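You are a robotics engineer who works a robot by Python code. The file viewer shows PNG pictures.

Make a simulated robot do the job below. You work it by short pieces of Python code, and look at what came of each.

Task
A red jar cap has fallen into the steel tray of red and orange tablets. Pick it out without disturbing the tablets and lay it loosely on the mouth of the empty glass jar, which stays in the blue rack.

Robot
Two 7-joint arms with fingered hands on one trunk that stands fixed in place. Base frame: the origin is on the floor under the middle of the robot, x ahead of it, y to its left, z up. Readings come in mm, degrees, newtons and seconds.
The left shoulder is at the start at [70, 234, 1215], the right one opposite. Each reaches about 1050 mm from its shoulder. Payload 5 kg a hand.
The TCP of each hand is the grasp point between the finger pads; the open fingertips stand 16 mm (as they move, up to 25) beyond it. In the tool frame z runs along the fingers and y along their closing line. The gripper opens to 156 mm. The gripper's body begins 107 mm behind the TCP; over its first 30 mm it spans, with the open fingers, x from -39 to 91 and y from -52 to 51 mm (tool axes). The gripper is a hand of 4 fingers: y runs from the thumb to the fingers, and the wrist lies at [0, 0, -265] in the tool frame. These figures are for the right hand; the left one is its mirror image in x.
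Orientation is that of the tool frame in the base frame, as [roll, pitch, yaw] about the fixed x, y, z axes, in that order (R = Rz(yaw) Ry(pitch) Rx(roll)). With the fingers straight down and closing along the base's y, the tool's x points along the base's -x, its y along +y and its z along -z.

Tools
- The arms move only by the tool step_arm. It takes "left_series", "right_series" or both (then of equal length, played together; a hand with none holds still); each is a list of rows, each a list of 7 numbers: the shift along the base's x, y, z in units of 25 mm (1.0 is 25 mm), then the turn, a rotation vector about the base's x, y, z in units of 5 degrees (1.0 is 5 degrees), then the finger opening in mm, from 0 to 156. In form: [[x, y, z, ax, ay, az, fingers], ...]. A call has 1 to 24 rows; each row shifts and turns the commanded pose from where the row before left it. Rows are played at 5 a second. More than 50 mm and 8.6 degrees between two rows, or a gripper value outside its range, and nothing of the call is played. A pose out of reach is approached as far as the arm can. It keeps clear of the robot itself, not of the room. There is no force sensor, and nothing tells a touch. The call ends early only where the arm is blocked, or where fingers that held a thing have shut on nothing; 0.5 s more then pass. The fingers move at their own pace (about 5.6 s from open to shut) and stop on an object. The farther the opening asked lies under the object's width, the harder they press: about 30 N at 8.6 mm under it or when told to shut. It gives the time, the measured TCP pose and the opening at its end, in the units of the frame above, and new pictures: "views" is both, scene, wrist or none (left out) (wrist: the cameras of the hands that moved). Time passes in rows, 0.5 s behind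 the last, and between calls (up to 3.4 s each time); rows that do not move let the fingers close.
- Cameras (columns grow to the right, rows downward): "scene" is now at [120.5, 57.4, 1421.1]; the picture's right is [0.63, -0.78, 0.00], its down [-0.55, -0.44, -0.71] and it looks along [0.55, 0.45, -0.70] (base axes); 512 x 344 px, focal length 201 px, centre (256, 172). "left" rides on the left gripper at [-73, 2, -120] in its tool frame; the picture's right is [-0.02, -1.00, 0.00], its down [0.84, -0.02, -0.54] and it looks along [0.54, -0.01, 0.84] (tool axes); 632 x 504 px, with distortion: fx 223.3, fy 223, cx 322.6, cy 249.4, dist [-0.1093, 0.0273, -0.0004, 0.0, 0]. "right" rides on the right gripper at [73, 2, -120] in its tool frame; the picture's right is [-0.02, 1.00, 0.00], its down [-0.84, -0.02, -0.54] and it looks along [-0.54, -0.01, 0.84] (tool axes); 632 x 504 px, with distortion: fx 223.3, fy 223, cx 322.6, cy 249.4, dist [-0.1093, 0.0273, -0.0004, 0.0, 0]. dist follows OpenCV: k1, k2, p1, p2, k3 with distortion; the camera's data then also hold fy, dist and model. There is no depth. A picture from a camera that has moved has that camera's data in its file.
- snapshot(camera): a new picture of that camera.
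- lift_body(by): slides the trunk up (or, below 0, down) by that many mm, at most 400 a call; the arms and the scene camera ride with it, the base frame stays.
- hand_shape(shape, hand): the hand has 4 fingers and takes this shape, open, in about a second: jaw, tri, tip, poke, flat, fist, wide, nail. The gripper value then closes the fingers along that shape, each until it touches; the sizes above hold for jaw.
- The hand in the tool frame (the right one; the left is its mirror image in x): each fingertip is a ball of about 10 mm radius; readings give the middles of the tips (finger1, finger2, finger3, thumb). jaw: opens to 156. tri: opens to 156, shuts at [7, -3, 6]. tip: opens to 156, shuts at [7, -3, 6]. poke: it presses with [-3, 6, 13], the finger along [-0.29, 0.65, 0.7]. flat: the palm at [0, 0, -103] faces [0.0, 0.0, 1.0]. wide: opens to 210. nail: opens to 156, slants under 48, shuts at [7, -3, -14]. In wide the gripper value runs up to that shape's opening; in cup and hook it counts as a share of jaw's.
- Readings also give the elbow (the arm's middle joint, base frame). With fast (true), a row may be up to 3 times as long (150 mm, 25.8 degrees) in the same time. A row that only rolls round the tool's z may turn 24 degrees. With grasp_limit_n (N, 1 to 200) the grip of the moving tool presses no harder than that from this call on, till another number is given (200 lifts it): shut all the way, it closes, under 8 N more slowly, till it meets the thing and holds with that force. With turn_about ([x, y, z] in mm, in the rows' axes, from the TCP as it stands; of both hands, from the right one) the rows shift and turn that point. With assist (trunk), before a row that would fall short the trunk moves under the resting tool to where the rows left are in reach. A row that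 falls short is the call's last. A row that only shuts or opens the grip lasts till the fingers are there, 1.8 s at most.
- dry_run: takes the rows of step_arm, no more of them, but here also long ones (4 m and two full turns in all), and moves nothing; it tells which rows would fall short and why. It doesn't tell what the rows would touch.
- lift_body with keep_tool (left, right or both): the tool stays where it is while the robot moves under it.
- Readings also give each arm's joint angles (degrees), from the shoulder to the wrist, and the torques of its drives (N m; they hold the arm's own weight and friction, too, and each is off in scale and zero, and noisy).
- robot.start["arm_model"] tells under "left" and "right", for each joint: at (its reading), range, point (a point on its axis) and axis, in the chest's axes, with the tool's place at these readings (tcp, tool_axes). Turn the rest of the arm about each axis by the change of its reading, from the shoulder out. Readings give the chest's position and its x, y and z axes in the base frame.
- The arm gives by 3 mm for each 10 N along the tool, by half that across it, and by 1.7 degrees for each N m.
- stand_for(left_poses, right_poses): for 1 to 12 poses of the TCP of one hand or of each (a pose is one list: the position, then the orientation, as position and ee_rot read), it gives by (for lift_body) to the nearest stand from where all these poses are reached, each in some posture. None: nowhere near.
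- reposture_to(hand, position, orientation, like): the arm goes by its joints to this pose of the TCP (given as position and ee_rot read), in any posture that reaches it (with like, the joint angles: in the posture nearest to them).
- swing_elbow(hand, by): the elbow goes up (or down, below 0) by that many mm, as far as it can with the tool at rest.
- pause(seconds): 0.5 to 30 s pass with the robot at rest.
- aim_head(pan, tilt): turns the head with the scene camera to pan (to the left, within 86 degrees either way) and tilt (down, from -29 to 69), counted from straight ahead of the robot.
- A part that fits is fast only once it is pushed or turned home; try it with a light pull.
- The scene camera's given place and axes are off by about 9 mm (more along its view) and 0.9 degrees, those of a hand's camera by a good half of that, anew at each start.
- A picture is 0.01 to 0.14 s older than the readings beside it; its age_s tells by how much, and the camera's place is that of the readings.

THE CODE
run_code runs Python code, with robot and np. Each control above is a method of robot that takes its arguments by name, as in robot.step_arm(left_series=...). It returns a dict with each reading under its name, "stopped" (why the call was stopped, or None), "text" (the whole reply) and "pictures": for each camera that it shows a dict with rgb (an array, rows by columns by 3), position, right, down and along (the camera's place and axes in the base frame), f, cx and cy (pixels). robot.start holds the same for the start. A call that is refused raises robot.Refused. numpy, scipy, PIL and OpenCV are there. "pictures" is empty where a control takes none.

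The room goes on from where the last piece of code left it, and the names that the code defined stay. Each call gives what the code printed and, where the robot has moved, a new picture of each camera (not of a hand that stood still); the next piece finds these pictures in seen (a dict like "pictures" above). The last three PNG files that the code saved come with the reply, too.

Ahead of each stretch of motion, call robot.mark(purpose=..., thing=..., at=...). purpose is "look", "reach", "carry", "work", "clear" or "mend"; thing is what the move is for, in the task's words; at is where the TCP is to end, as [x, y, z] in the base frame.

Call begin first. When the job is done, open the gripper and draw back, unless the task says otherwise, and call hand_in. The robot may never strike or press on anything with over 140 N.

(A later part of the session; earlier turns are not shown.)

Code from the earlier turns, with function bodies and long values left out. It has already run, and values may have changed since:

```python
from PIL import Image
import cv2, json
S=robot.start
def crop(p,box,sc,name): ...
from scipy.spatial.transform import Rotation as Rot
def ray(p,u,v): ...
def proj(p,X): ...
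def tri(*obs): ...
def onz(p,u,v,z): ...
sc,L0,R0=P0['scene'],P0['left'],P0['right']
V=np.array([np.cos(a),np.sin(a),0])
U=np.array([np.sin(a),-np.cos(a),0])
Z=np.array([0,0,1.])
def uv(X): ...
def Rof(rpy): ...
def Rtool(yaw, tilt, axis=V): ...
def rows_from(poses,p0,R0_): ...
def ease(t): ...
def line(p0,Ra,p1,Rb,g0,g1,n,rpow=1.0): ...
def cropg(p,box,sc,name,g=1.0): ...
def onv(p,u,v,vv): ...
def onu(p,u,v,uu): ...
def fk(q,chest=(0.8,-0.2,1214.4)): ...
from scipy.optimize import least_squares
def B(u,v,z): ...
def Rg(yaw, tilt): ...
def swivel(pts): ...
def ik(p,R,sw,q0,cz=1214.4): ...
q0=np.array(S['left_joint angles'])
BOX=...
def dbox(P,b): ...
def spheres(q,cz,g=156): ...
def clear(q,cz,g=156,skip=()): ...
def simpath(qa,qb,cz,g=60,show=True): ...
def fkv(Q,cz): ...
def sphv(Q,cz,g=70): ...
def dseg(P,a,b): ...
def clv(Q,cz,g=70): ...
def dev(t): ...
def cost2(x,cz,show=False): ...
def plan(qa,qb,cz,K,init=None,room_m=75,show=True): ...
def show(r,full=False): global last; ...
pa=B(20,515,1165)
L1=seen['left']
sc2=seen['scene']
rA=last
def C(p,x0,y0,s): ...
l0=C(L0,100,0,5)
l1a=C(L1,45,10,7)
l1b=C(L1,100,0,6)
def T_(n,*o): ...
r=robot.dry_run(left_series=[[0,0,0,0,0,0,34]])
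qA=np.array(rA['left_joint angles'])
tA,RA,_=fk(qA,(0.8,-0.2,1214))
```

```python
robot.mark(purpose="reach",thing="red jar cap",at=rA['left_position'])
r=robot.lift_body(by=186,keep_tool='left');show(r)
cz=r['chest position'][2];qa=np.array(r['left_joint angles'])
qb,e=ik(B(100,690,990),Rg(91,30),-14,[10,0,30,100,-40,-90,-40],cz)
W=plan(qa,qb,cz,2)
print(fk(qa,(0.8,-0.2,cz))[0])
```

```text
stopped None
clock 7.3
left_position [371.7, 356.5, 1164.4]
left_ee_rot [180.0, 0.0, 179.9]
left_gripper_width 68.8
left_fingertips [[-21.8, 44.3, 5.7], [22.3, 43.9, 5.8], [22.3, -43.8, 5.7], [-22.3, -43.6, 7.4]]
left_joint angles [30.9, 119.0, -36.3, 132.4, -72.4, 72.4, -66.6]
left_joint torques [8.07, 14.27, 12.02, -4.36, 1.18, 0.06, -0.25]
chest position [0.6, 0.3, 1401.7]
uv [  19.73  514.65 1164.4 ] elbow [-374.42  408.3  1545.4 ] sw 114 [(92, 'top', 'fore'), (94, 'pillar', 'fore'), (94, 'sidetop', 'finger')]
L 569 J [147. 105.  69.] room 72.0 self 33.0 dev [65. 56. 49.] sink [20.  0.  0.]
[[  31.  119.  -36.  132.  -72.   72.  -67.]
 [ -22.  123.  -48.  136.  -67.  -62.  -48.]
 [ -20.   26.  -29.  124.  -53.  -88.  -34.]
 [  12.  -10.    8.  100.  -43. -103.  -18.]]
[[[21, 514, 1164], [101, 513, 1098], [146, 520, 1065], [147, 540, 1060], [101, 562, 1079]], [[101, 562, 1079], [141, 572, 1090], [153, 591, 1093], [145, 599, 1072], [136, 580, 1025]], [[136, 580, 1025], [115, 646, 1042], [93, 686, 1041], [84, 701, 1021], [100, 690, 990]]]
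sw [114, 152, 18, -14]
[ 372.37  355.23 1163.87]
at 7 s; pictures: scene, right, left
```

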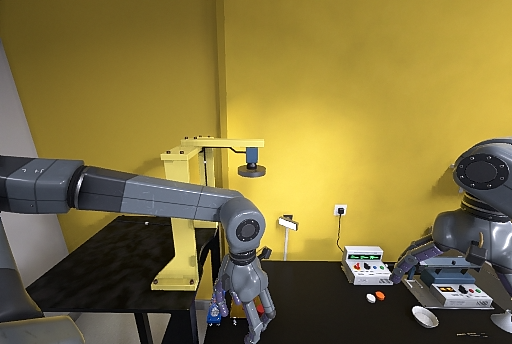

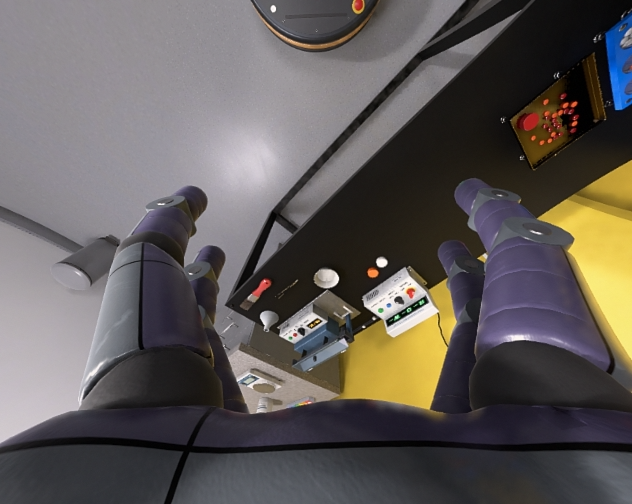

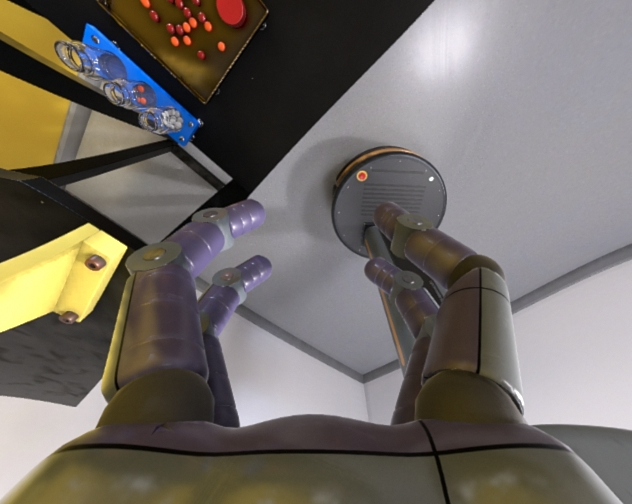

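```python
sc3=seen['scene'];R1p=seen['right'];L2=seen['left']
def overlay(p,curves,box,s,name,g=0.8):
    A=(255*(np.asarray(p['rgb'],float)/255)**g).astype(np.uint8)
    im=Image.fromarray(A).crop(box);im=np.array(im.resize((int(im.width*s),int(im.height*s)),Image.BICUBIC))
    for X,col in curves:
        q=((proj(p,X)-np.array(box[:2])+0.5)*s).round().astype(np.int32)
        if len(q)==1: cv2.circle(im,tuple(map(int,q[0])),3,col,-1)
        else: cv2.polylines(im,[q],False,col,1,cv2.LINE_AA)
    if name: Image.fromarray(im).save(name)
    return im
cur=[]
for n,(l,h) in BOX.items():
    if n in('table',): continue
    l=np.array(l,float);h=np.array(h,float);l[2]=max(l[2],900)
    for z in (l[2],h[2]): cur.append(([B(l[0],l[1],z),B(h[0],l[1],z),B(h[0],h[1],z),B(l[0],h[1],z),B(l[0],l[1],z)],(0,255,0)))
    for u_ in(l[0],h[0]):
        for v_ in (l[1],h[1]): cur.append(([B(u_,v_,l[2]),B(u_,v_,h[2])],(0,255,0)))
overlay(sc3,cur,(80,110,320,344),4.5,'a.png')
cropg(R1p,(490,10,632,180),6,'b.png',0.8)
for w in W:
    t,R,p=fk(w,(0.6,0.3,cz));print(t,R.as_euler('xyz',degrees=True),'elbow',p[3],p[4],'wrist',p[5])
```

```text
[ 462.44  334.75 1079.  ] [-111.99   26.92 -108.78] elbow [ 155.28  541.83 1551.44] [ 184.4   527.48 1416.18] wrist [ 215.64  371.34 1167.41]
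[ 500.48  322.83 1025.24] [-134.42  -51.63   -3.65] elbow [ -11.58  371.13 1087.33] [ 100.63  292.66 1062.81] wrist [ 343.47  143.39 1140.2 ]
at 7 s; pictures: a.png, b.png
```

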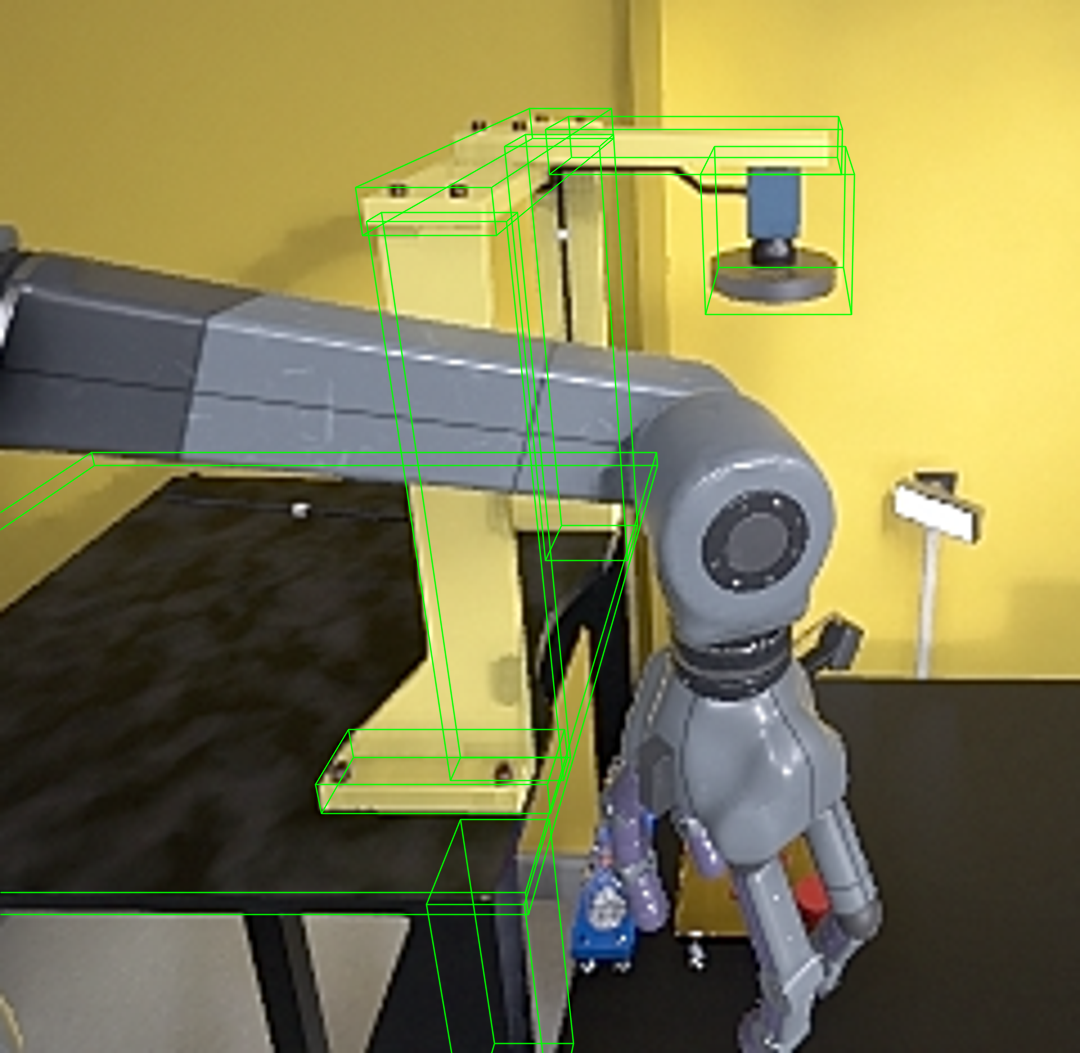

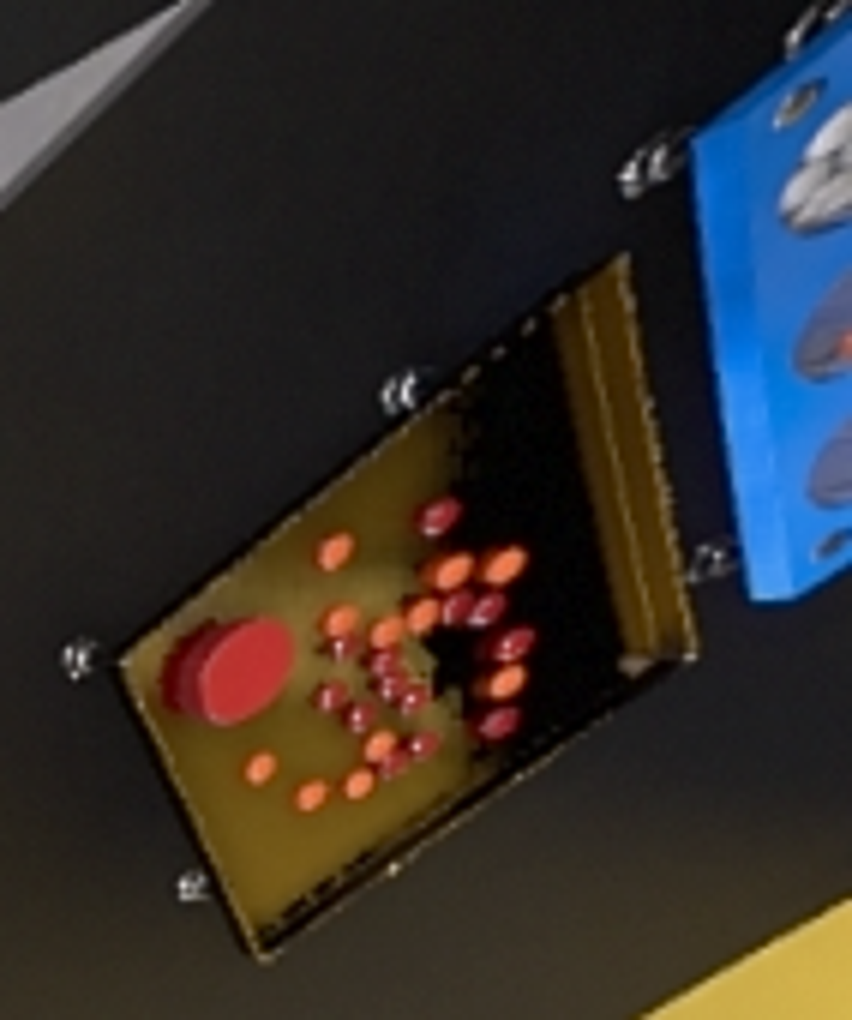

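```python
ch=(0.6,0.3,cz)
tb,Rb,_=fk(qb,ch)
robot.mark(purpose="reach",thing="red jar cap",at=tb.round(1).tolist())
LW=[]
for w in [W[0],W[1],qb]:
    t,R,p=fk(w,ch)
    try:
        r=robot.reposture_to(hand='left',position=[float(x) for x in t],orientation=[float(x) for x in R.as_euler('xyz',degrees=True)],like=[float(x) for x in w])
    except robot.Refused as ex:
        print('refused',ex);break
    show(r)
    LW.append((robot.snapshot(camera='left')['pictures']['left'],r))
    if r['stopped'] or np.abs(np.array(r['left_joint angles'])-w).max()>7: print('deviates');print(r['text']);break
for i,(p,_) in enumerate(LW[:2]): cropg(p,(0,0,632,504),1.5,'ab'[i]+'.png',0.85)
```

```text
stopped None
clock 11.9
left_position [462.5, 334.4, 1079.7]
left_ee_rot [-111.6, 27.0, -108.6]
left_gripper_width 68.8
left_fingertips [[-21.8, 44.3, 5.7], [22.3, 43.9, 5.8], [22.3, -43.8, 5.7], [-22.3, -43.6, 7.4]]
left_joint angles [-19.1, 121.4, -50.7, 135.9, -67.8, -60.9, -49.3]
left_joint torques [8.14, 14.65, 5.32, 1.99, -0.32, -1.55, -0.26]
chest position [-0.5, -0.4, 1401.3]
uv [ 100.4   561.83 1079.7 ] elbow [-275.07  492.43 1545.  ] sw 149 [(78, 'pillar', 'elbow'), (78, 'sidetop', 'wrist'), (82, 'leg', 'wrist')]
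stopped None
clock 17.5
left_position [499.6, 323.3, 1024.8]
left_ee_rot [-134.2, -51.5, -3.9]
left_gripper_width 68.8
left_fingertips [[-21.8, 44.3, 5.7], [22.3, 43.9, 5.8], [22.3, -43.8, 5.7], [-22.3, -43.6, 7.4]]
left_joint angles [-19.8, 25.4, -29.2, 123.6, -53.4, -88.0, -34.5]
left_joint torques [5.92, 3.12, 4.24, 11.92, -2.15, 0.22, -0.19]
chest position [-0.4, -0.5, 1401.2]
uv [ 134.8   579.61 1024.8 ] elbow [-266.65  257.41 1085.7 ] sw 18 [(123, 'table', 'finger'), (202, 'leg', 'finger'), (215, 'sidetop', 'finger')]
refused it found no way there; nothing moved
at 18 s; pictures: scene, left, a.png, b.png
```

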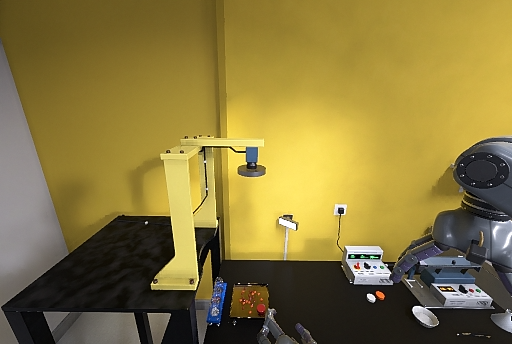

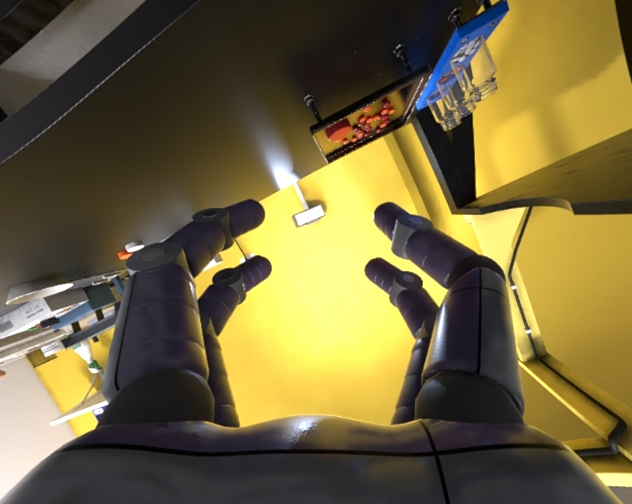

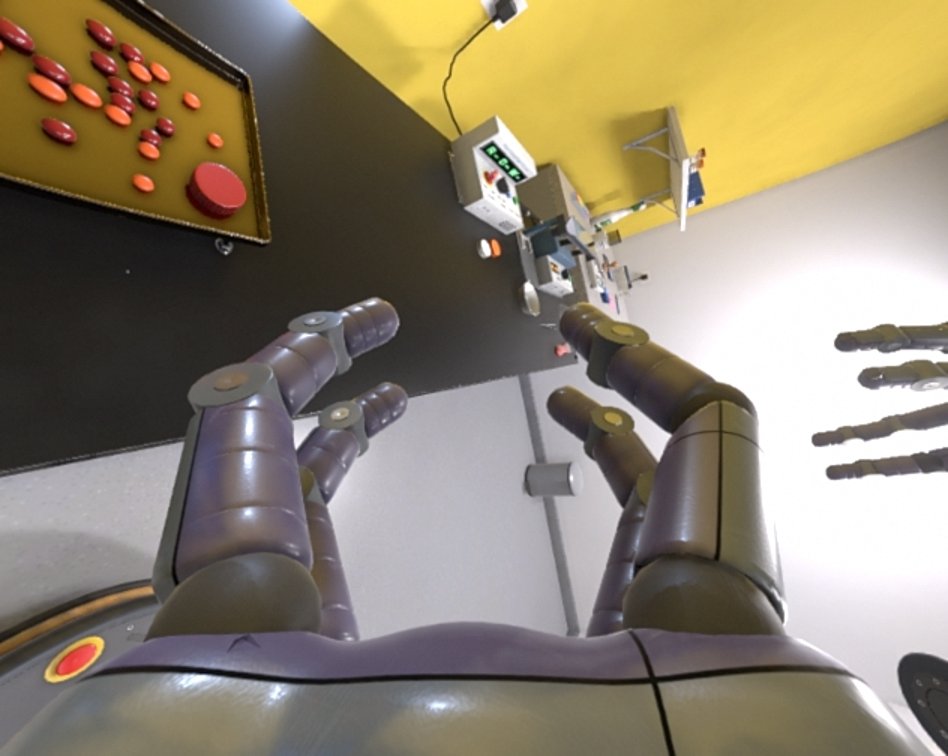

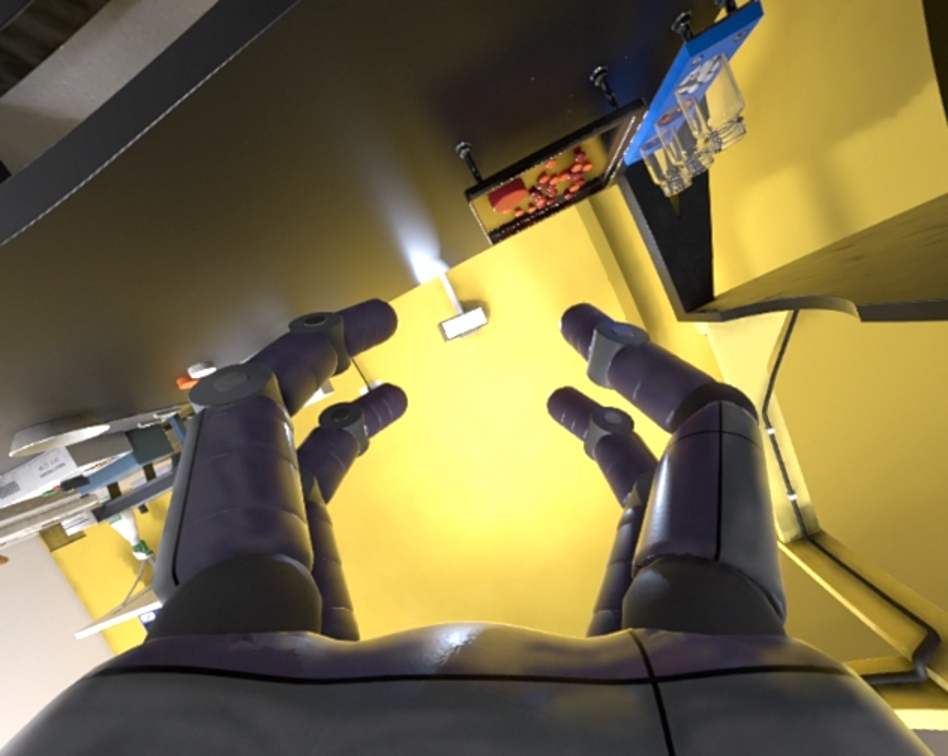

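```python
L3,L4=LW[0][0],LW[1][0];sc4=seen['scene']
cropg(L3,(0,0,200,180),6,'a.png',0.8)
cropg(L4,(295,35,445,175),8,'b.png',0.8)
cropg(L4,(400,0,520,140),8,'c.png',1.1)
```

```text
at 18 s; pictures: a.png, b.png, c.png
```

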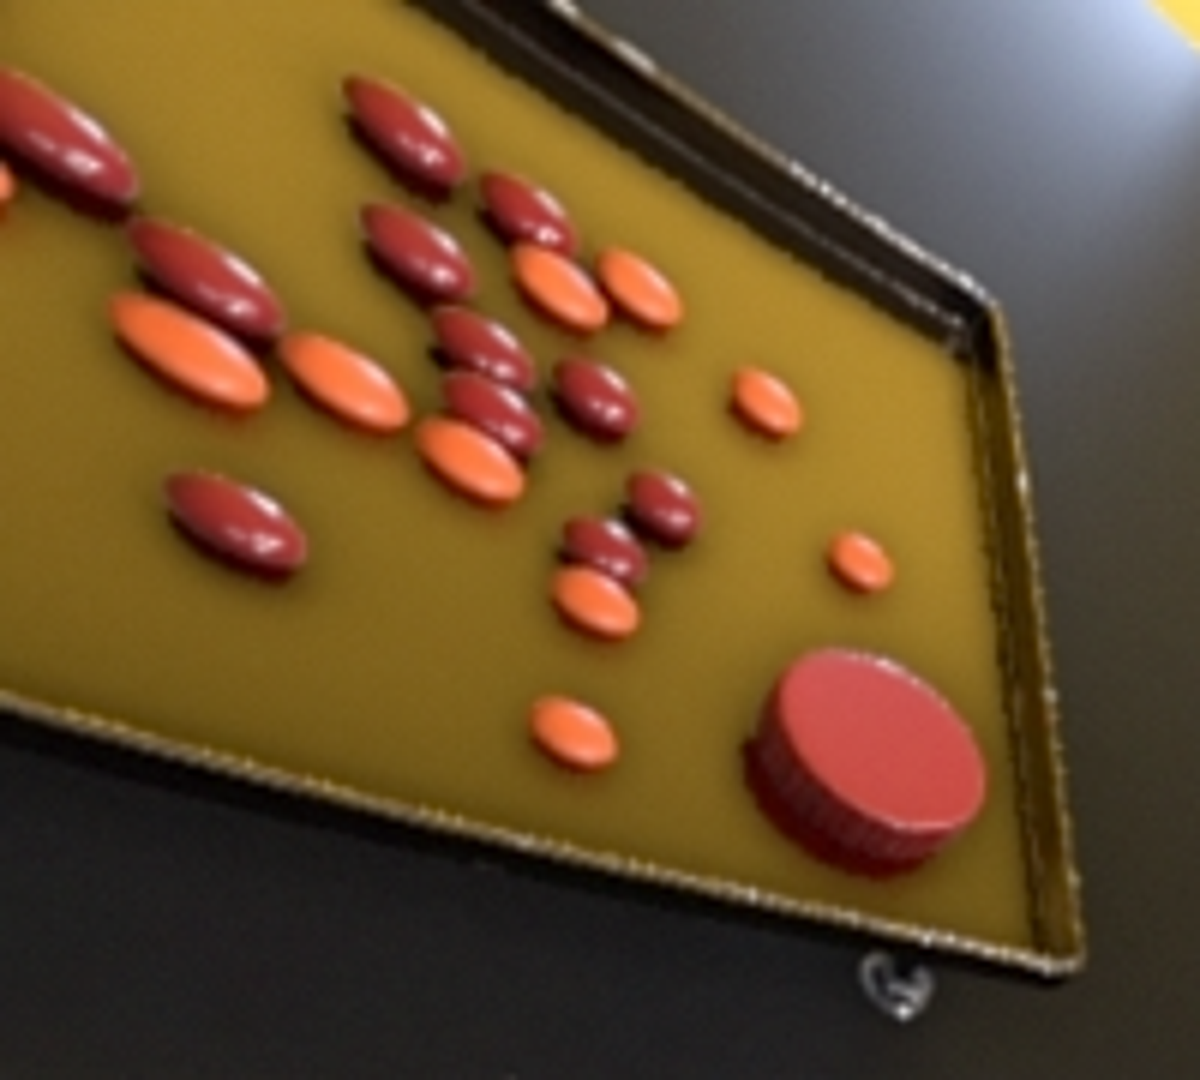

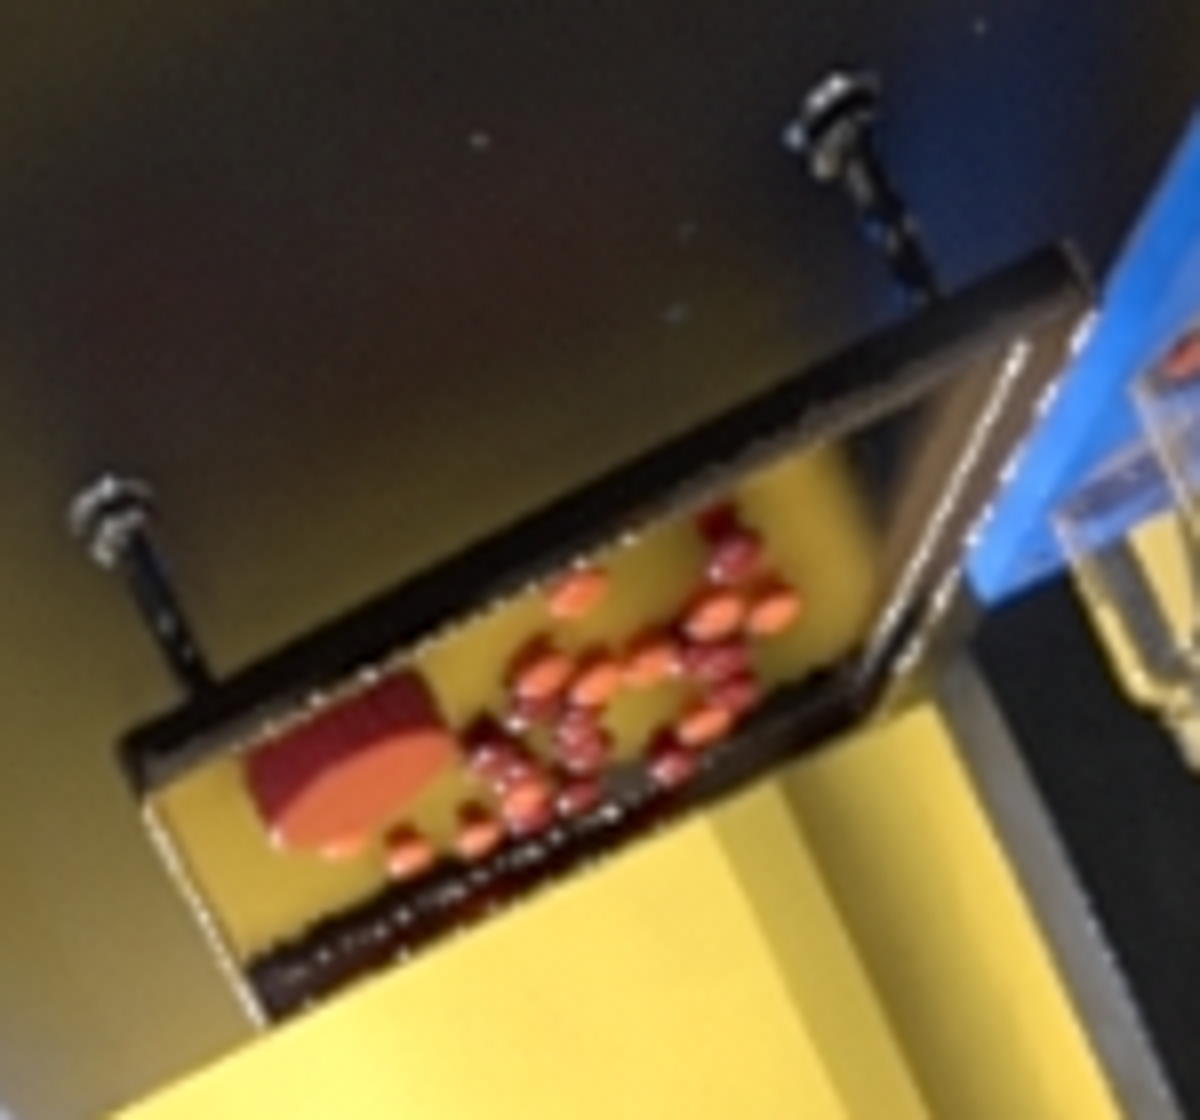

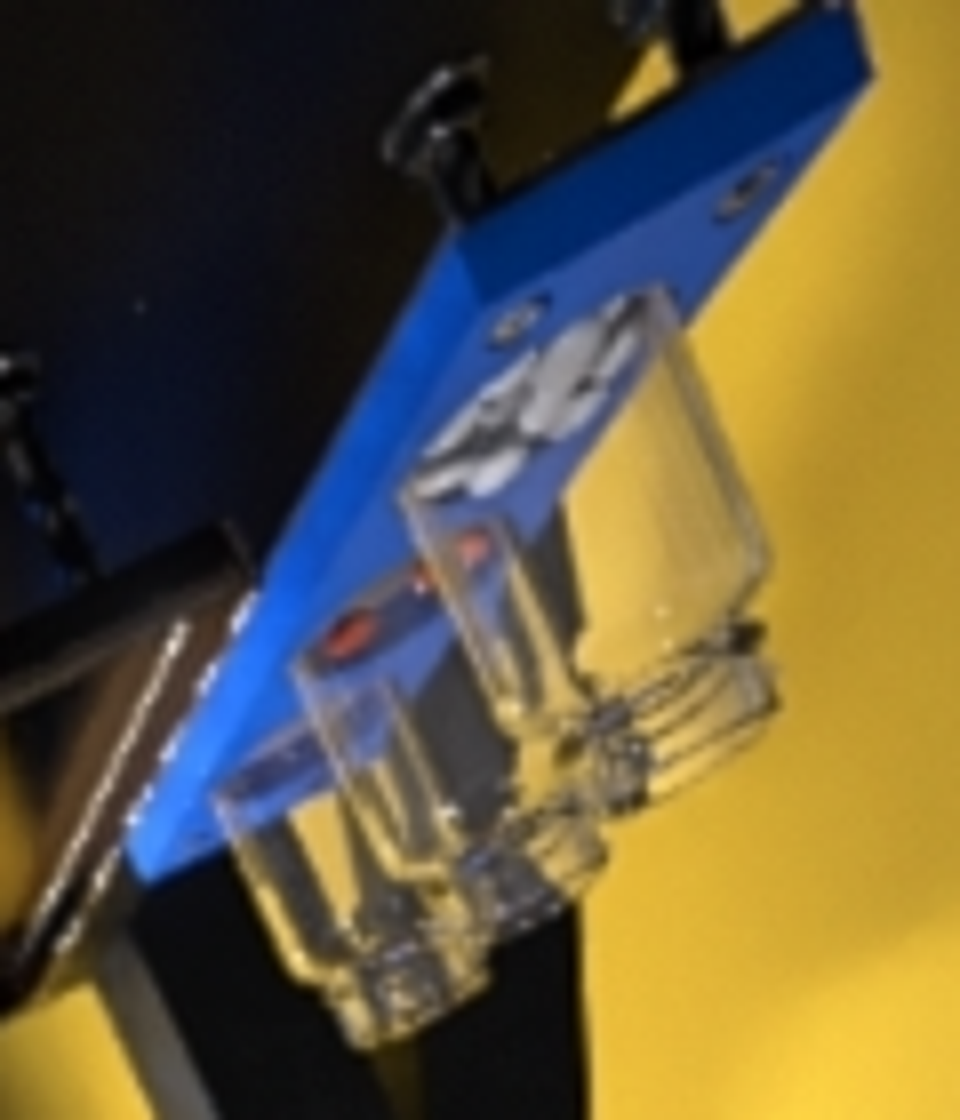

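```python
l3=C(L3,0,0,6);l4b=C(L4,295,35,8);l4c=C(L4,400,0,8);r1=C(R1p,490,10,6)
for p in (L0,L1,L2,L3,L4): p['cam']='left'
for p in (R0,R1p): p['cam']='right'
OBS={'NL':[l0(782,278),l1b(628,618),l4b(1096,298),r1(625,255)],
'NR':[l1b(1008,68),l3(1078,968),l4b(143,803),r1(122,662),C(R0,552,90,8)(458,268)],
'FR':[l3(997,303),l4b(265,1027),r1(263,961),C(R0,552,90,8)(585,838)],
'FL':[l4b(868,718),r1(695,657)],
'A':[l0(778,10),l1b(610,328),l3(236,522),l4b(735,560),r1(436,515)],
'B':[l1b(730,278),l3(574,733),l4b(578,598),r1(336,550)],
'C':[l1b(652,157),l3(595,601),l4b(544,678),r1(342,620)],
'D':[l1b(560,135),l3(470,460),l4b(597,682),r1(387,632)],
'E':[l1b(521,162),l3(343,382),l4b(652,664),r1(425,612)],
'F':[l1b(525,241),l3(190,350),l4b(717,615),r1(451,570)],
'G':[l1b(452,247),l4b(775,613),r1(505,564)],
'H':[l3(860,562),l4b(345,843),r1(261,767)],
'I':[l3(766,401),l4b(408,858),r1(312,795)],
'J':[l3(639,289),l4b(480,838),r1(358,783)],
'speck':[l0(1012,174),l1b(915,467),l3(512,1086),l4b(479,140)],
's1':[l0(683,405),l1a(1022,800),l4c(518,322)],
's2':[l0(626,485),l1a(960,900),l4c(748,192)],
'rNL':[l0(636,529),l1a(972,957),l4c(876,74)],
'rFR':[l1a(297,88),l4c(148,886)]}
def corr(p,x):
    M=np.array([p['right'],p['down'],p['along']]).T;q=dict(p)
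    q['position']=np.array(p['position'])+M@x[:3];M2=M@Rot.from_rotvec(np.radians(x[3:6])).as_matrix()
    q['right'],q['down'],q['along']=M2.T;return q
CAL={'left':np.zeros(6),'right':np.zeros(6)}
def cc(p): return corr(p,CAL[p.get('cam','left')])
FIX=[]
def BA():
    names=list(OBS);X0=np.array([tri(*OBS[n])[0] for n in names])
    def f(x):
        cal={'left':x[:6],'right':x[6:12]};X=x[12:].reshape(-1,3);res=[]
        for n,Xn in zip(names,X):
            for p,u,v in OBS[n]: res+=list((proj(corr(p,cal[p['cam']]),Xn)[0]-[u,v])/0.5)
        for (p,u,v),Xn,sg in FIX: res+=list((proj(corr(p,cal['left']),Xn)[0]-[u,v])/sg)
        return np.r_[res,x[:12]/np.tile([3,3,4,.5,.5,.5],2)]
    s=least_squares(f,np.r_[np.zeros(12),X0.ravel()],loss='soft_l1')
    CAL['left'],CAL['right']=s.x[:6],s.x[6:12];sd=np.sqrt(np.diag(np.linalg.inv(s.jac.T@s.jac)))
    print(CAL,sd[:6],'rms px',np.sqrt((s.fun[:-12]**2).mean())*0.5)
    return dict(zip(names,s.x[12:].reshape(-1,3)))
PTS=BA()
for n,X in PTS.items(): print(n,uv(X).round(1))
def tips(r): return np.array(r['left_position'])+Rof(r['left_ee_rot']).apply(np.array(r['left_fingertips']))
def ball(p,c,rad=10):
    d=c-p['position'];d/=np.linalg.norm(d);a=np.cross(d,[0.3,0.2,1]);a/=np.linalg.norm(a);b=np.cross(d,a);t=np.linspace(0,2*np.pi,40)[:,None]
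    return c+rad*(np.cos(t)*a+np.sin(t)*b)
p=cc(L4);overlay(p,[(ball(p,c),(0,255,0)) for c in tips(LW[1][1])],(210,180,430,300),6,'a.png');
```

```text
{'left': array([  3.54,  -5.75, -10.33,  -0.52,   0.49,  -0.2 ]), 'right': array([-0.89,  7.78,  4.07, -0.09, -0.24,  0.07])} [1.37 1.1  1.44 0.23 0.22 0.14] rms px 0.4179262479846762
NL [-36.3 702.6 908.7]
NR [111.3 699.4 911.1]
FR [113.8 848.  911. ]
FL [-34.2 853.3 908.3]
A [ 11.3 739.6 904.6]
B [ 39.2 724.4 904.8]
C [ 44.5 749.1 904.6]
D [ 33.7 765.5 903.8]
E [ 23.4 768.7 904.6]
F [ 12.  762.6 903.8]
G [ -1.  774.2 904. ]
H [ 84.  777.4 904.7]
I [ 72.8 802.7 904.8]
J [ 57.8 811.7 904.8]
speck [ 34.9 681.4 861.2]
s1 [-83.2 708.6 891.6]
s2 [-113.8  709.   891.6]
rNL [-122.3  699.4  891.8]
rFR [-71.5 868.2 893.1]
at 18 s; pictures: a.png
```

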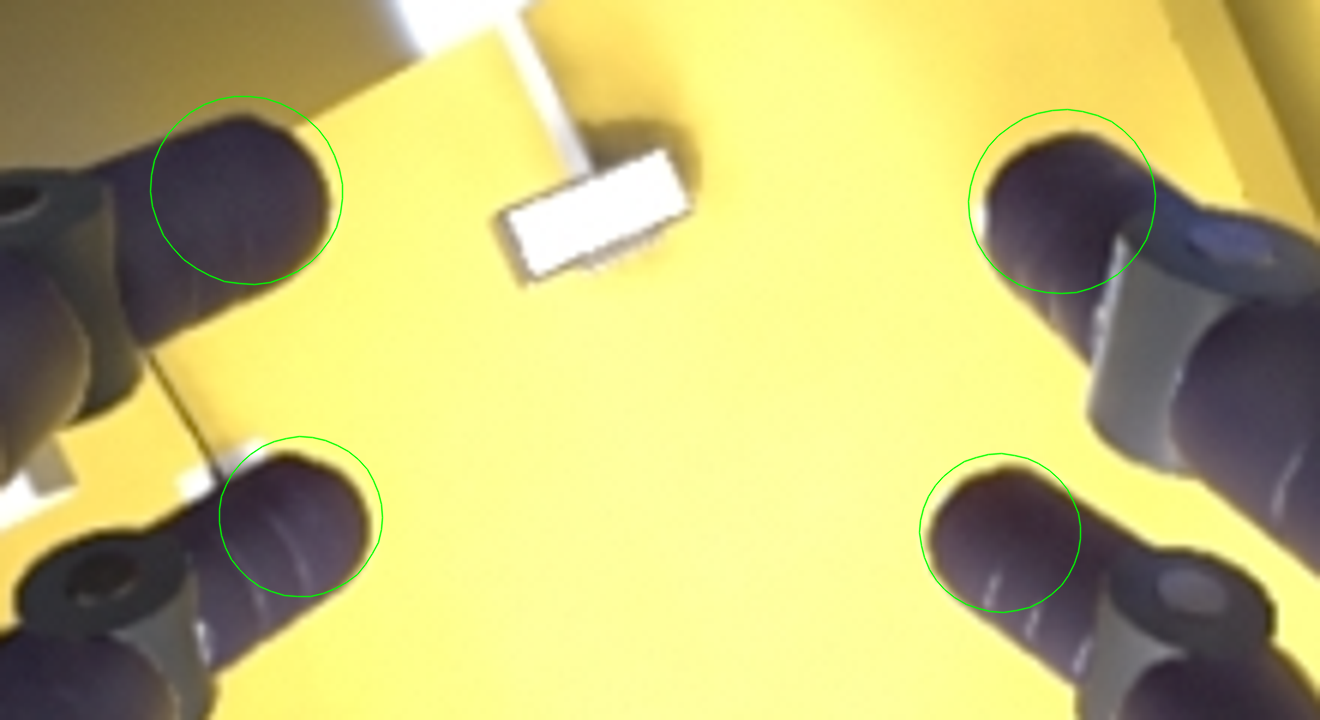

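```python
lf=C(L4,210,180,6);tp=tips(LW[1][1])
FIX=[(lf(243,198),tp[0],1.2),(lf(298,523),tp[1],1.2),(lf(1003,538),tp[2],1.2),(lf(1066,210),tp[3],1.2)]
PTS=BA()
for n in ('NL','NR','FR','FL','B','C','H','speck','s1'): print(n,uv(PTS[n]).round(1))
def circ(c,r,n=80): t=np.linspace(0,2*np.pi,n)[:,None];return np.array(c)+r*(np.cos(t)*U+np.sin(t)*V)
def fitcirc(obs,c0,r0):
    def f(x):
        out=[]
        for p,u,v in obs:
            q=proj(cc(p),circ(x[:3],x[3],181));a=q[:-1];b=q[1:];w=np.clip((([u,v]-a)*(b-a)).sum(1)/((b-a)**2).sum(1),0,1);d=np.linalg.norm([u,v]-a-w[:,None]*(b-a),axis=1);i=d.argmin()
            e=(b-a)[i];g=[u,v]-a[i];out.append(d[i]*np.sign(e[0]*g[1]-e[1]*g[0]))
        return out
    s=least_squares(f,np.r_[c0,r0],diff_step=1e-5);print(uv(s.x[:3]).round(1),'r',s.x[3].round(1),'rms',np.sqrt(np.mean(s.fun**2)).round(2));return s.x
capo=[l3(832,648),l3(777,708),l3(830,793),l3(925,832),l3(985,778),l3(935,695),l1b(699,25),l1b(735,107),l1b(815,153),l1b(868,85),l1b(848,10),l4b(276,838),l4b(456,742),l4b(355,760),l4b(385,817),r1(200,697),r1(225,724),r1(293,645),r1(265,617),r1(222,643),r1(272,698)]
CAP=fitcirc(capo,B(78,733,914),16)
for n,o in [('bottom',l3(862,874)),('bottom',l3(752,775)),('bottom',l3(790,838))]:
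    for z in (899,902,905): print(n,z,np.linalg.norm((onz(cc(o[0]),o[1],o[2],z)-CAP[:3])[:2]).round(1))
jaro=[l1a(72,262),l1a(112,210),l1a(215,265),l1a(278,380),l1a(240,435),l1a(135,368),l4c(352,1044),l4c(490,975),l4c(425,1025)]
JAR=fitcirc(jaro,B(-97,830,952),14)
ims=[]
for p,box,s in [(L3,(110,90,190,170),7),(L4,(305,100,385,180),7)]:
    ims.append(overlay(cc(p),[(circ(CAP[:3],CAP[3]),(0,255,0)),(circ([*CAP[:2],902],CAP[3]),(0,255,255))],box,s,None))
Image.fromarray(np.hstack(ims)).save('a.png')
ims=[]
for p,box,s in [(L1,(45,25,145,125),6),(L4,(410,45,510,145),6)]:
    ims.append(overlay(cc(p),[(circ(JAR[:3],JAR[3]),(0,255,0)),(circ(JAR[:3]-47*V,JAR[3]),(0,255,0))],box,s,None))
Image.fromarray(np.hstack(ims)).save('b.png')
```

```text
{'left': array([ 3.86, -6.17, -9.78, -0.44,  0.34, -0.25]), 'right': array([-1.33,  7.59,  4.84, -0.07, -0.26,  0.2 ])} [0.74 0.59 1.01 0.16 0.16 0.08] rms px 0.4132679228321971
NL [-36.5 704.  907.5]
NR [111.5 700.5 910. ]
FR [114.  850.  909.5]
FL [-34.4 855.5 906.6]
B [ 39.3 725.7 903.6]
C [ 44.6 750.5 903.3]
H [ 84.2 779.1 903.3]
speck [ 34.8 682.5 860. ]
s1 [-83.5 709.9 890.4]
[ 80.5 735.8 912.1] r 16.6 rms 0.5
bottom 899 19.5
bottom 902 21.4
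bottom 905 23.3
bottom 899 17.7
bottom 902 19.3
bottom 905 21.1
bottom 899 20.0
bottom 902 22.1
bottom 905 24.2
[-97.4 834.5 949.5] r 13.4 rms 0.34
at 18 s; pictures: a.png, b.png
```

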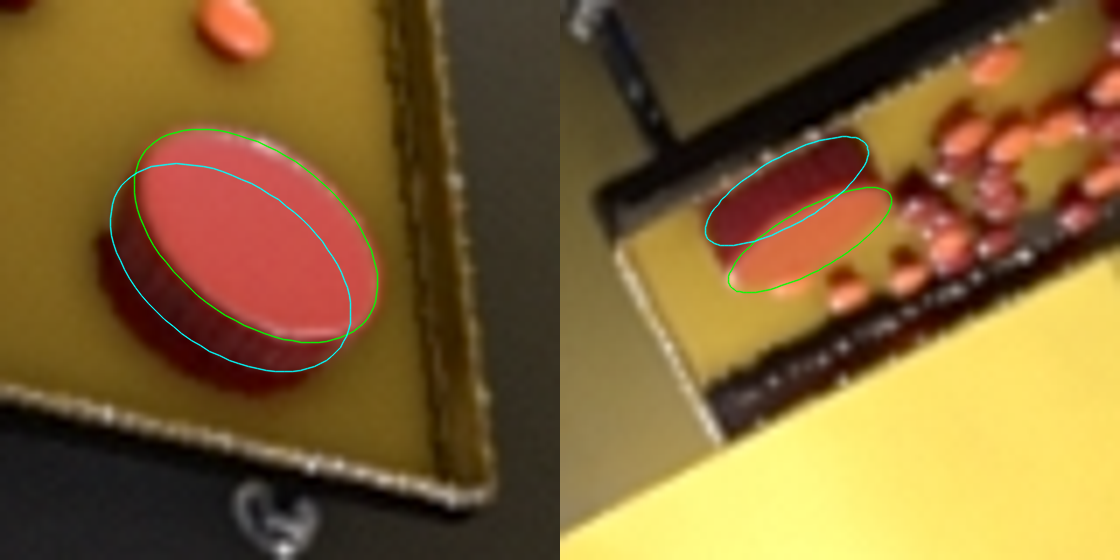

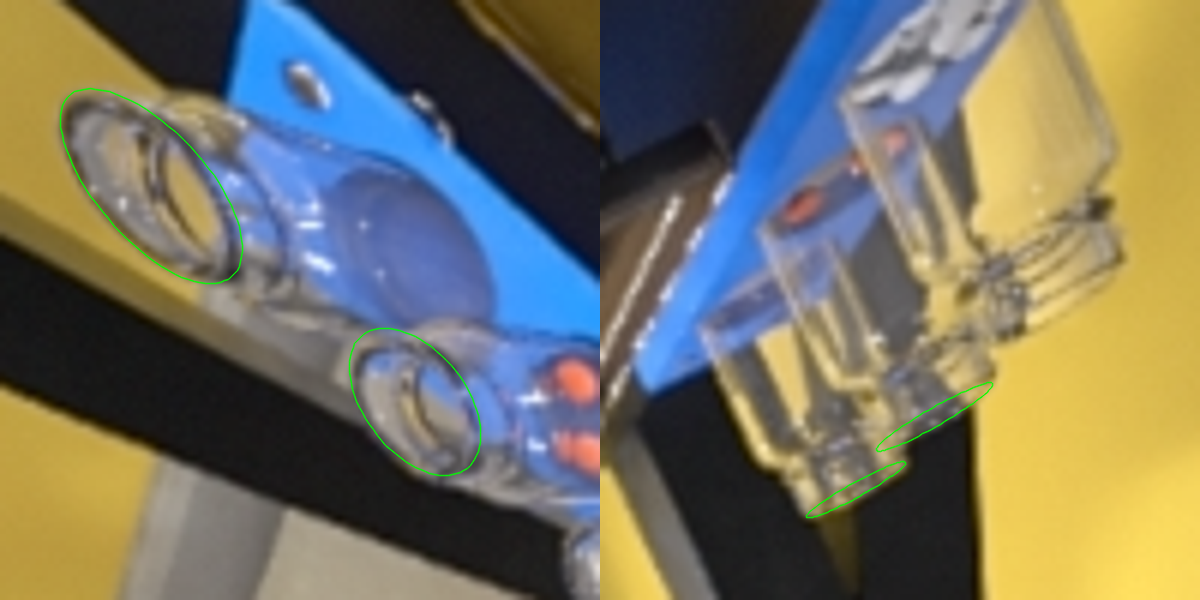

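```python
def intool(p,r,u,v,x):
    o,d=ray(cc(p),u,v);R=Rof(r['left_ee_rot']).inv();o=R.apply(o-np.array(r['left_position']));d=R.apply(d);return (o+d*(x-o[0])/d[0]).round(1)
r4=LW[1][1]
print('cam in tool',Rof(r4['left_ee_rot']).inv().apply(cc(L4)['position']-np.array(r4['left_position'])))
for x in (-32,-34):
    print('156: f1 dip',intool(L0,S,163,218,x),'pip',intool(L0,S,137,259,x),'th',intool(L0,S,472,224,x))
    print('69: f1 dip',intool(L4,r4,210,213.5,x),'pip',intool(L4,r4,152,254,x),'th',intool(L4,r4,414,220,x))
for x in (10,12): print('69 f2 dip',intool(L4,r4,226,275.5,x),'f3',intool(L4,r4,407,279,x))
cropg(L3,(110,180,530,400),3,'a.png',0.7)
cropg(sc2,(200,170,300,290),9,'b.png',0.8)
```

```text
cam in tool [ -81.28    0.54 -125.24]
156: f1 dip [-32.   82.5 -21. ] pip [-32.   70.8 -58.2] th [-32.  -88.5 -17.9]
69: f1 dip [-32.   58.1 -19.3] pip [-32.   65.9 -57.2] th [-32.  -49.6 -20.7]
156: f1 dip [-34.   79.3 -25. ] pip [-34.   68.  -60.8] th [-34.  -85.2 -22.1]
69: f1 dip [-34.   55.7 -23.6] pip [-34.   63.2 -60. ] th [-34.  -47.6 -24.9]
69 f2 dip [ 10.   57.9 -20. ] f3 [ 10.  -56.6 -19.4]
69 f2 dip [ 12.   59.1 -17.6] f3 [ 12.  -57.8 -17. ]
at 18 s; pictures: a.png, b.png
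```

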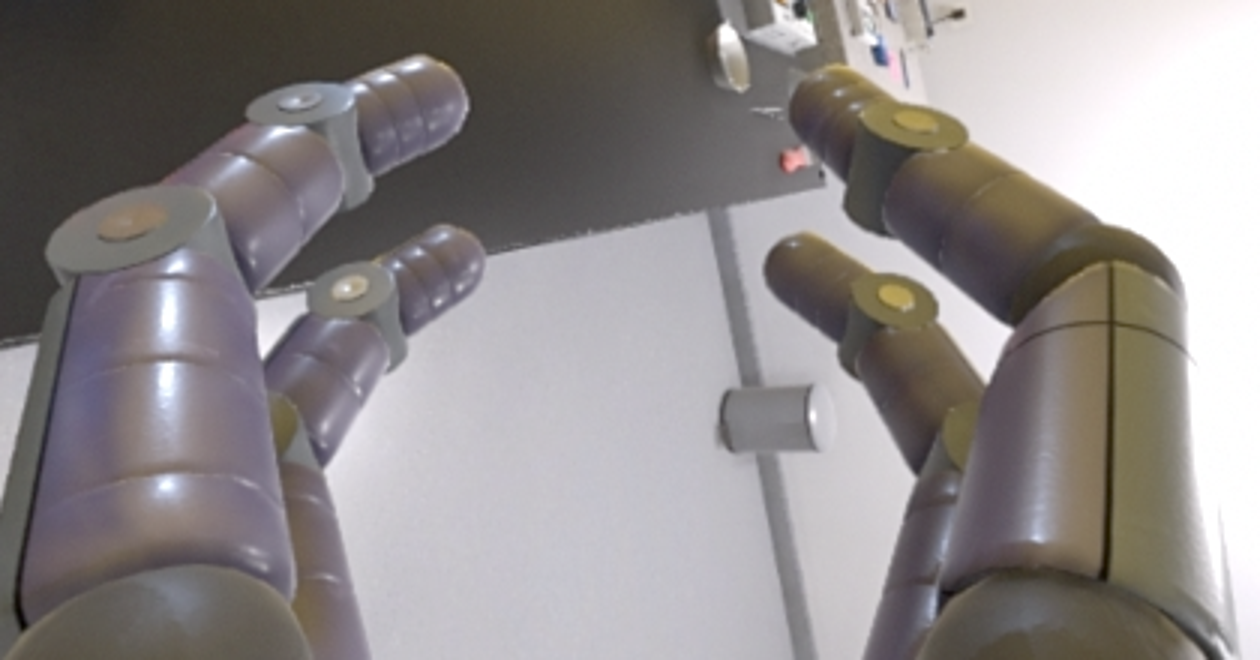

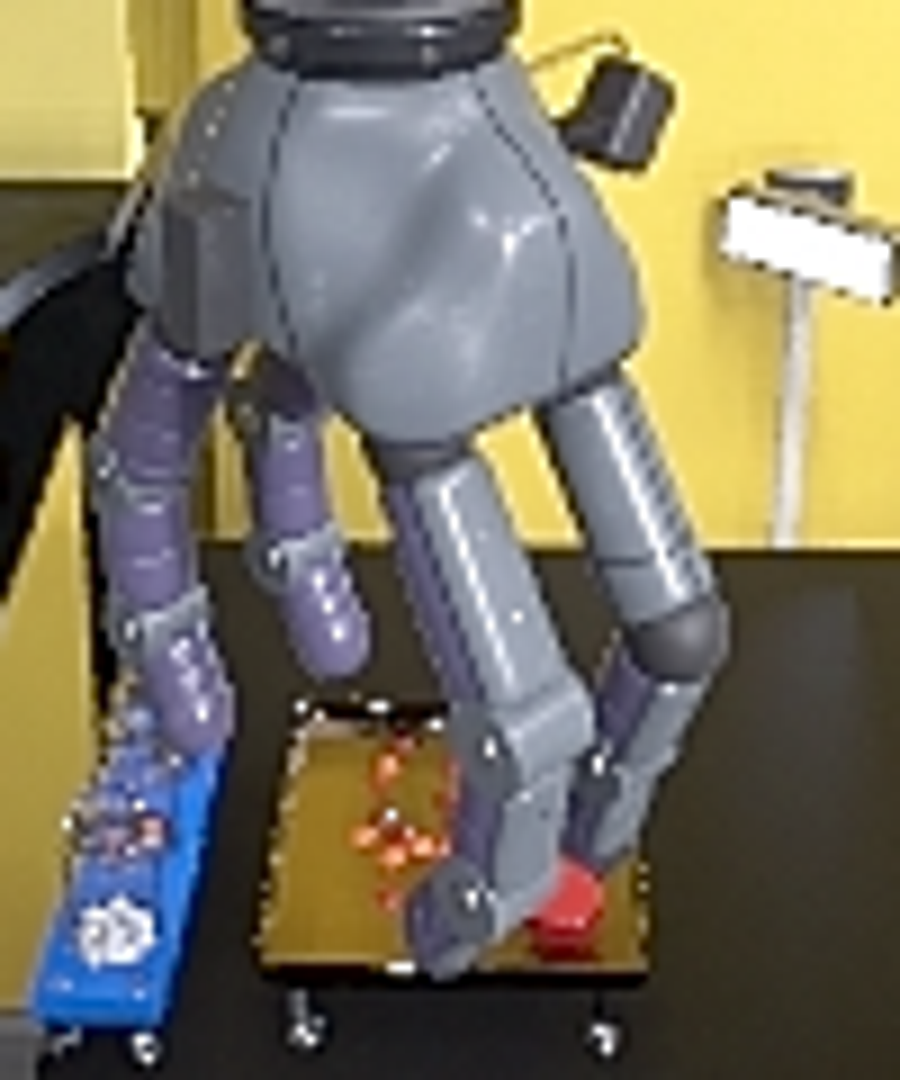

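```python
print('side edge',[uv(onz(cc(L0),*q,1137)).round(0) for q in [(251,225),(197,176.5),(98,93),(60,80),(30,66),(0,50)]])
print('base corner',uv(tri((cc(L0),197,176.5),(cc(L1),127.5,246.5))[0]), 'bolt',uv(tri((cc(L0),165,188),(cc(L1),92,263))[0]))
print('under edge',[uv(onz(cc(L4),x/1.5,y/1.5,1122)).round(0) for x,y in [(940,304),(855,304),(835,295),(800,299),(760,308),(720,313),(695,312)]])
BOX['tray']=([-37,700,860],[114,855,912]);BOX['table']=([-135,520,820],[900,1000,860])
PIN=np.array([-22,0,6.3])
def tcp_for(pin,R): return np.array(pin)-R.apply(PIN)
Rp=Rg(96,28)
ppre=tcp_for([*CAP[:2],950],Rp);print(ppre)
cp=np.array(last['left_position']);cR=Rof(last['left_ee_rot']);print(np.degrees((Rp*cR.inv()).magnitude()))
poses=line(cp,cR,ppre,Rp,40,40,14)
poses=[(p+Z*18*np.sin(np.pi*ease((i+1)/14)),R,g) for i,(p,R,g) in enumerate(poses)]
q=np.array(last['left_joint angles'])
for p,R,g in poses[1::2]:
    q,e=ik(p,R,18,q,cz);print(q.round(),round(e,1),clear(q,cz,50))
rows=rows_from(poses,cp,cR);print(robot.dry_run(left_series=rows)['text'])
```

```text
side edge [array([-121.,  566., 1137.]), array([-117.,  622., 1137.]), array([-115.,  701., 1137.]), array([-125.,  720., 1137.]), array([-130.,  732., 1137.]), array([-133.,  742., 1137.])]
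base corner [-125.86  625.47 1122.39] bolt [-135.89  634.59 1148.75]
under edge [array([-157.,  694., 1122.]), array([-167.,  762., 1122.]), array([-196.,  815., 1122.]), array([-192.,  859., 1122.]), array([-169.,  899., 1122.]), array([-156.,  976., 1122.]), array([-165., 1079., 1122.])]
[567.29 489.74 965.89]
79.15026192945135
[-18.  24. -28. 123. -52. -90. -33.] 0.0 [(117, 'table', 'finger'), (135, 'tray', 'finger'), (206, 'leg', 'finger')]
[-14.  21. -25. 121. -46. -95. -29.] 0.0 [(114, 'tray', 'finger'), (118, 'table', 'finger'), (195, 'leg', 'elbow')]
[  -7.   18.  -20.  117.  -39. -101.  -23.] 0.0 [(87, 'tray', 'finger'), (117, 'table', 'finger'), (172, 'leg', 'elbow')]
[  -0.   17.  -15.  111.  -29. -106.  -15.] 0.0 [(61, 'tray', 'finger'), (109, 'table', 'finger'), (145, 'leg', 'elbow')]
[   6.   17.  -10.  104.  -19. -109.   -6.] 0.0 [(43, 'tray', 'finger'), (95, 'table', 'finger'), (118, 'leg', 'elbow')]
[  10.   18.   -6.   99.  -12. -110.    1.] 0.0 [(30, 'tray', 'finger'), (82, 'table', 'finger'), (96, 'leg', 'elbow')]
[  11.   19.   -5.   96.   -9. -110.    4.] 0.0 [(25, 'tray', 'finger'), (77, 'table', 'finger'), (88, 'leg', 'elbow')]
every row is in reach
left fingertips at the last pose, as now bent (base frame): [[614.0, 477.0, 951.0], [609.0, 516.0, 971.0], [522.0, 506.0, 971.0], [526.0, 468.0, 950.0]]
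at 18 s; pictures: scene
```

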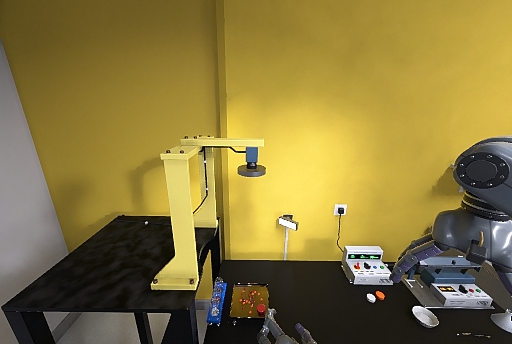

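```python
def jac(q,cz):
    t,R,_=fk(q,(0.8,-0.2,cz));J=np.zeros((6,7))
    for i in range(7):
        d=np.zeros(7);d[i]=0.01;t2,R2,_=fk(q+d,(0.8,-0.2,cz));J[:,i]=np.r_[t2-t,np.degrees((R2*R.inv()).as_rotvec())*5]/0.01
    return t,R,J
def follow(q,poses,cz,pr=True):
    q=np.array(q,float)
    for k,(p,Rq,g) in enumerate(poses):
        for it in range(4):
            t,R,J=jac(q,cz);q=q+np.linalg.pinv(J)@np.r_[p-t,np.degrees((Rq*R.inv()).as_rotvec())*5]
        if pr and (k%3==2 or k==len(poses)-1): print(q.round(),round(swivel(fk(q)[2])),clear(q,cz,g,skip=('finger',)))
    return q
print(follow(q0,line(S['left_position'],Rg(180,0),pa,Rg(180,0),70,70,6),1214,False).round(1),rA['left_joint angles'])
qq=follow(last['left_joint angles'],poses,cz)
print('carry');follow(qq,line(ppre,Rp,tcp_for(JAR[:3]+25*Z,Rp),Rp,33,33,9),cz)
```

```text
[ 35.9 123.  -16.5 123.  -55.   94.  -70.9] [35.5, 123.3, -16.2, 123.1, -54.9, 93.7, -70.8]
[-17.  21. -26. 122. -50. -91. -32.] 16 [(153, 'table', 'cam'), (210, 'leg', 'elbow'), (215, 'sidetop', 'elbow')]
[ -8.  12. -17. 116. -44. -97. -28.] 11 [(154, 'table', 'cam'), (184, 'tray', 'palm'), (198, 'leg', 'elbow')]
[   3.    4.   -4.  106.  -36. -102.  -20.] 4 [(142, 'tray', 'palm'), (160, 'table', 'cam'), (182, 'leg', 'elbow')]
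[  12.    2.    6.   96.  -31. -104.  -13.] -2 [(116, 'tray', 'palm'), (158, 'table', 'cam'), (167, 'leg', 'elbow')]
[  15.    2.    8.   93.  -29. -105.  -11.] -3 [(112, 'tray', 'palm'), (157, 'table', 'cam'), (163, 'leg', 'elbow')]
carry
[  14.    5.   12.   94.  -27. -103.  -15.] -1 [(111, 'tray', 'cam'), (129, 'leg', 'elbow'), (129, 'sidetop', 'elbow')]
[  14.   12.   20.   93.  -21. -101.  -21.] 3 [(58, 'sidetop', 'palm'), (65, 'leg', 'elbow'), (83, 'pbase', 'fore')]
[ 14.  15.  23.  90. -19. -99. -25.] 4 [(11, 'sidetop', 'palm'), (30, 'leg', 'elbow'), (45, 'pbase', 'fore')]
at 18 s; pictures: none, as the robot has not moved
```

```python
robot.mark(purpose="reach",thing="red jar cap",at=ppre.round(1).tolist())
r=robot.step_arm(left_series=rows);show(r);r5=r
cmd_p,cmd_R=ppre,Rp
print(np.array(r['left_position'])-ppre,np.degrees((Rof(r['left_ee_rot'])*Rp.inv()).as_rotvec()));print(uv(tips(r)))
```

```text
stopped None
clock 20.8
left_position [569.6, 488.9, 965.9]
left_ee_rot [179.7, -27.8, 96.4]
left_gripper_width 39.9
left_fingertips [[-21.8, 29.0, 5.9], [22.7, 29.0, 6.1], [22.1, -29.7, 5.6], [-22.0, -29.0, 5.8]]
left_joint angles [15.1, 1.3, 8.4, 92.9, -29.8, -104.5, -10.7]
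left_joint torques [19.57, 4.47, -0.36, 12.11, -1.79, 0.21, -0.3]
chest position [-0.3, -0.4, 1401.2]
uv [ 70.12 747.36 965.9 ] elbow [ -32.38  312.38 1071.9 ] sw -4 [(26, 'tray', 'finger'), (78, 'table', 'finger'), (165, 'leg', 'elbow')]
[ 2.31 -0.84  0.01] [-0.17 -0.29  0.26]
[[101.42 759.15 950.65]
 [ 71.01 784.3  971.23]
 [ 34.07 738.67 971.12]
 [ 64.51 714.41 950.37]]
at 21 s; pictures: scene, left
```

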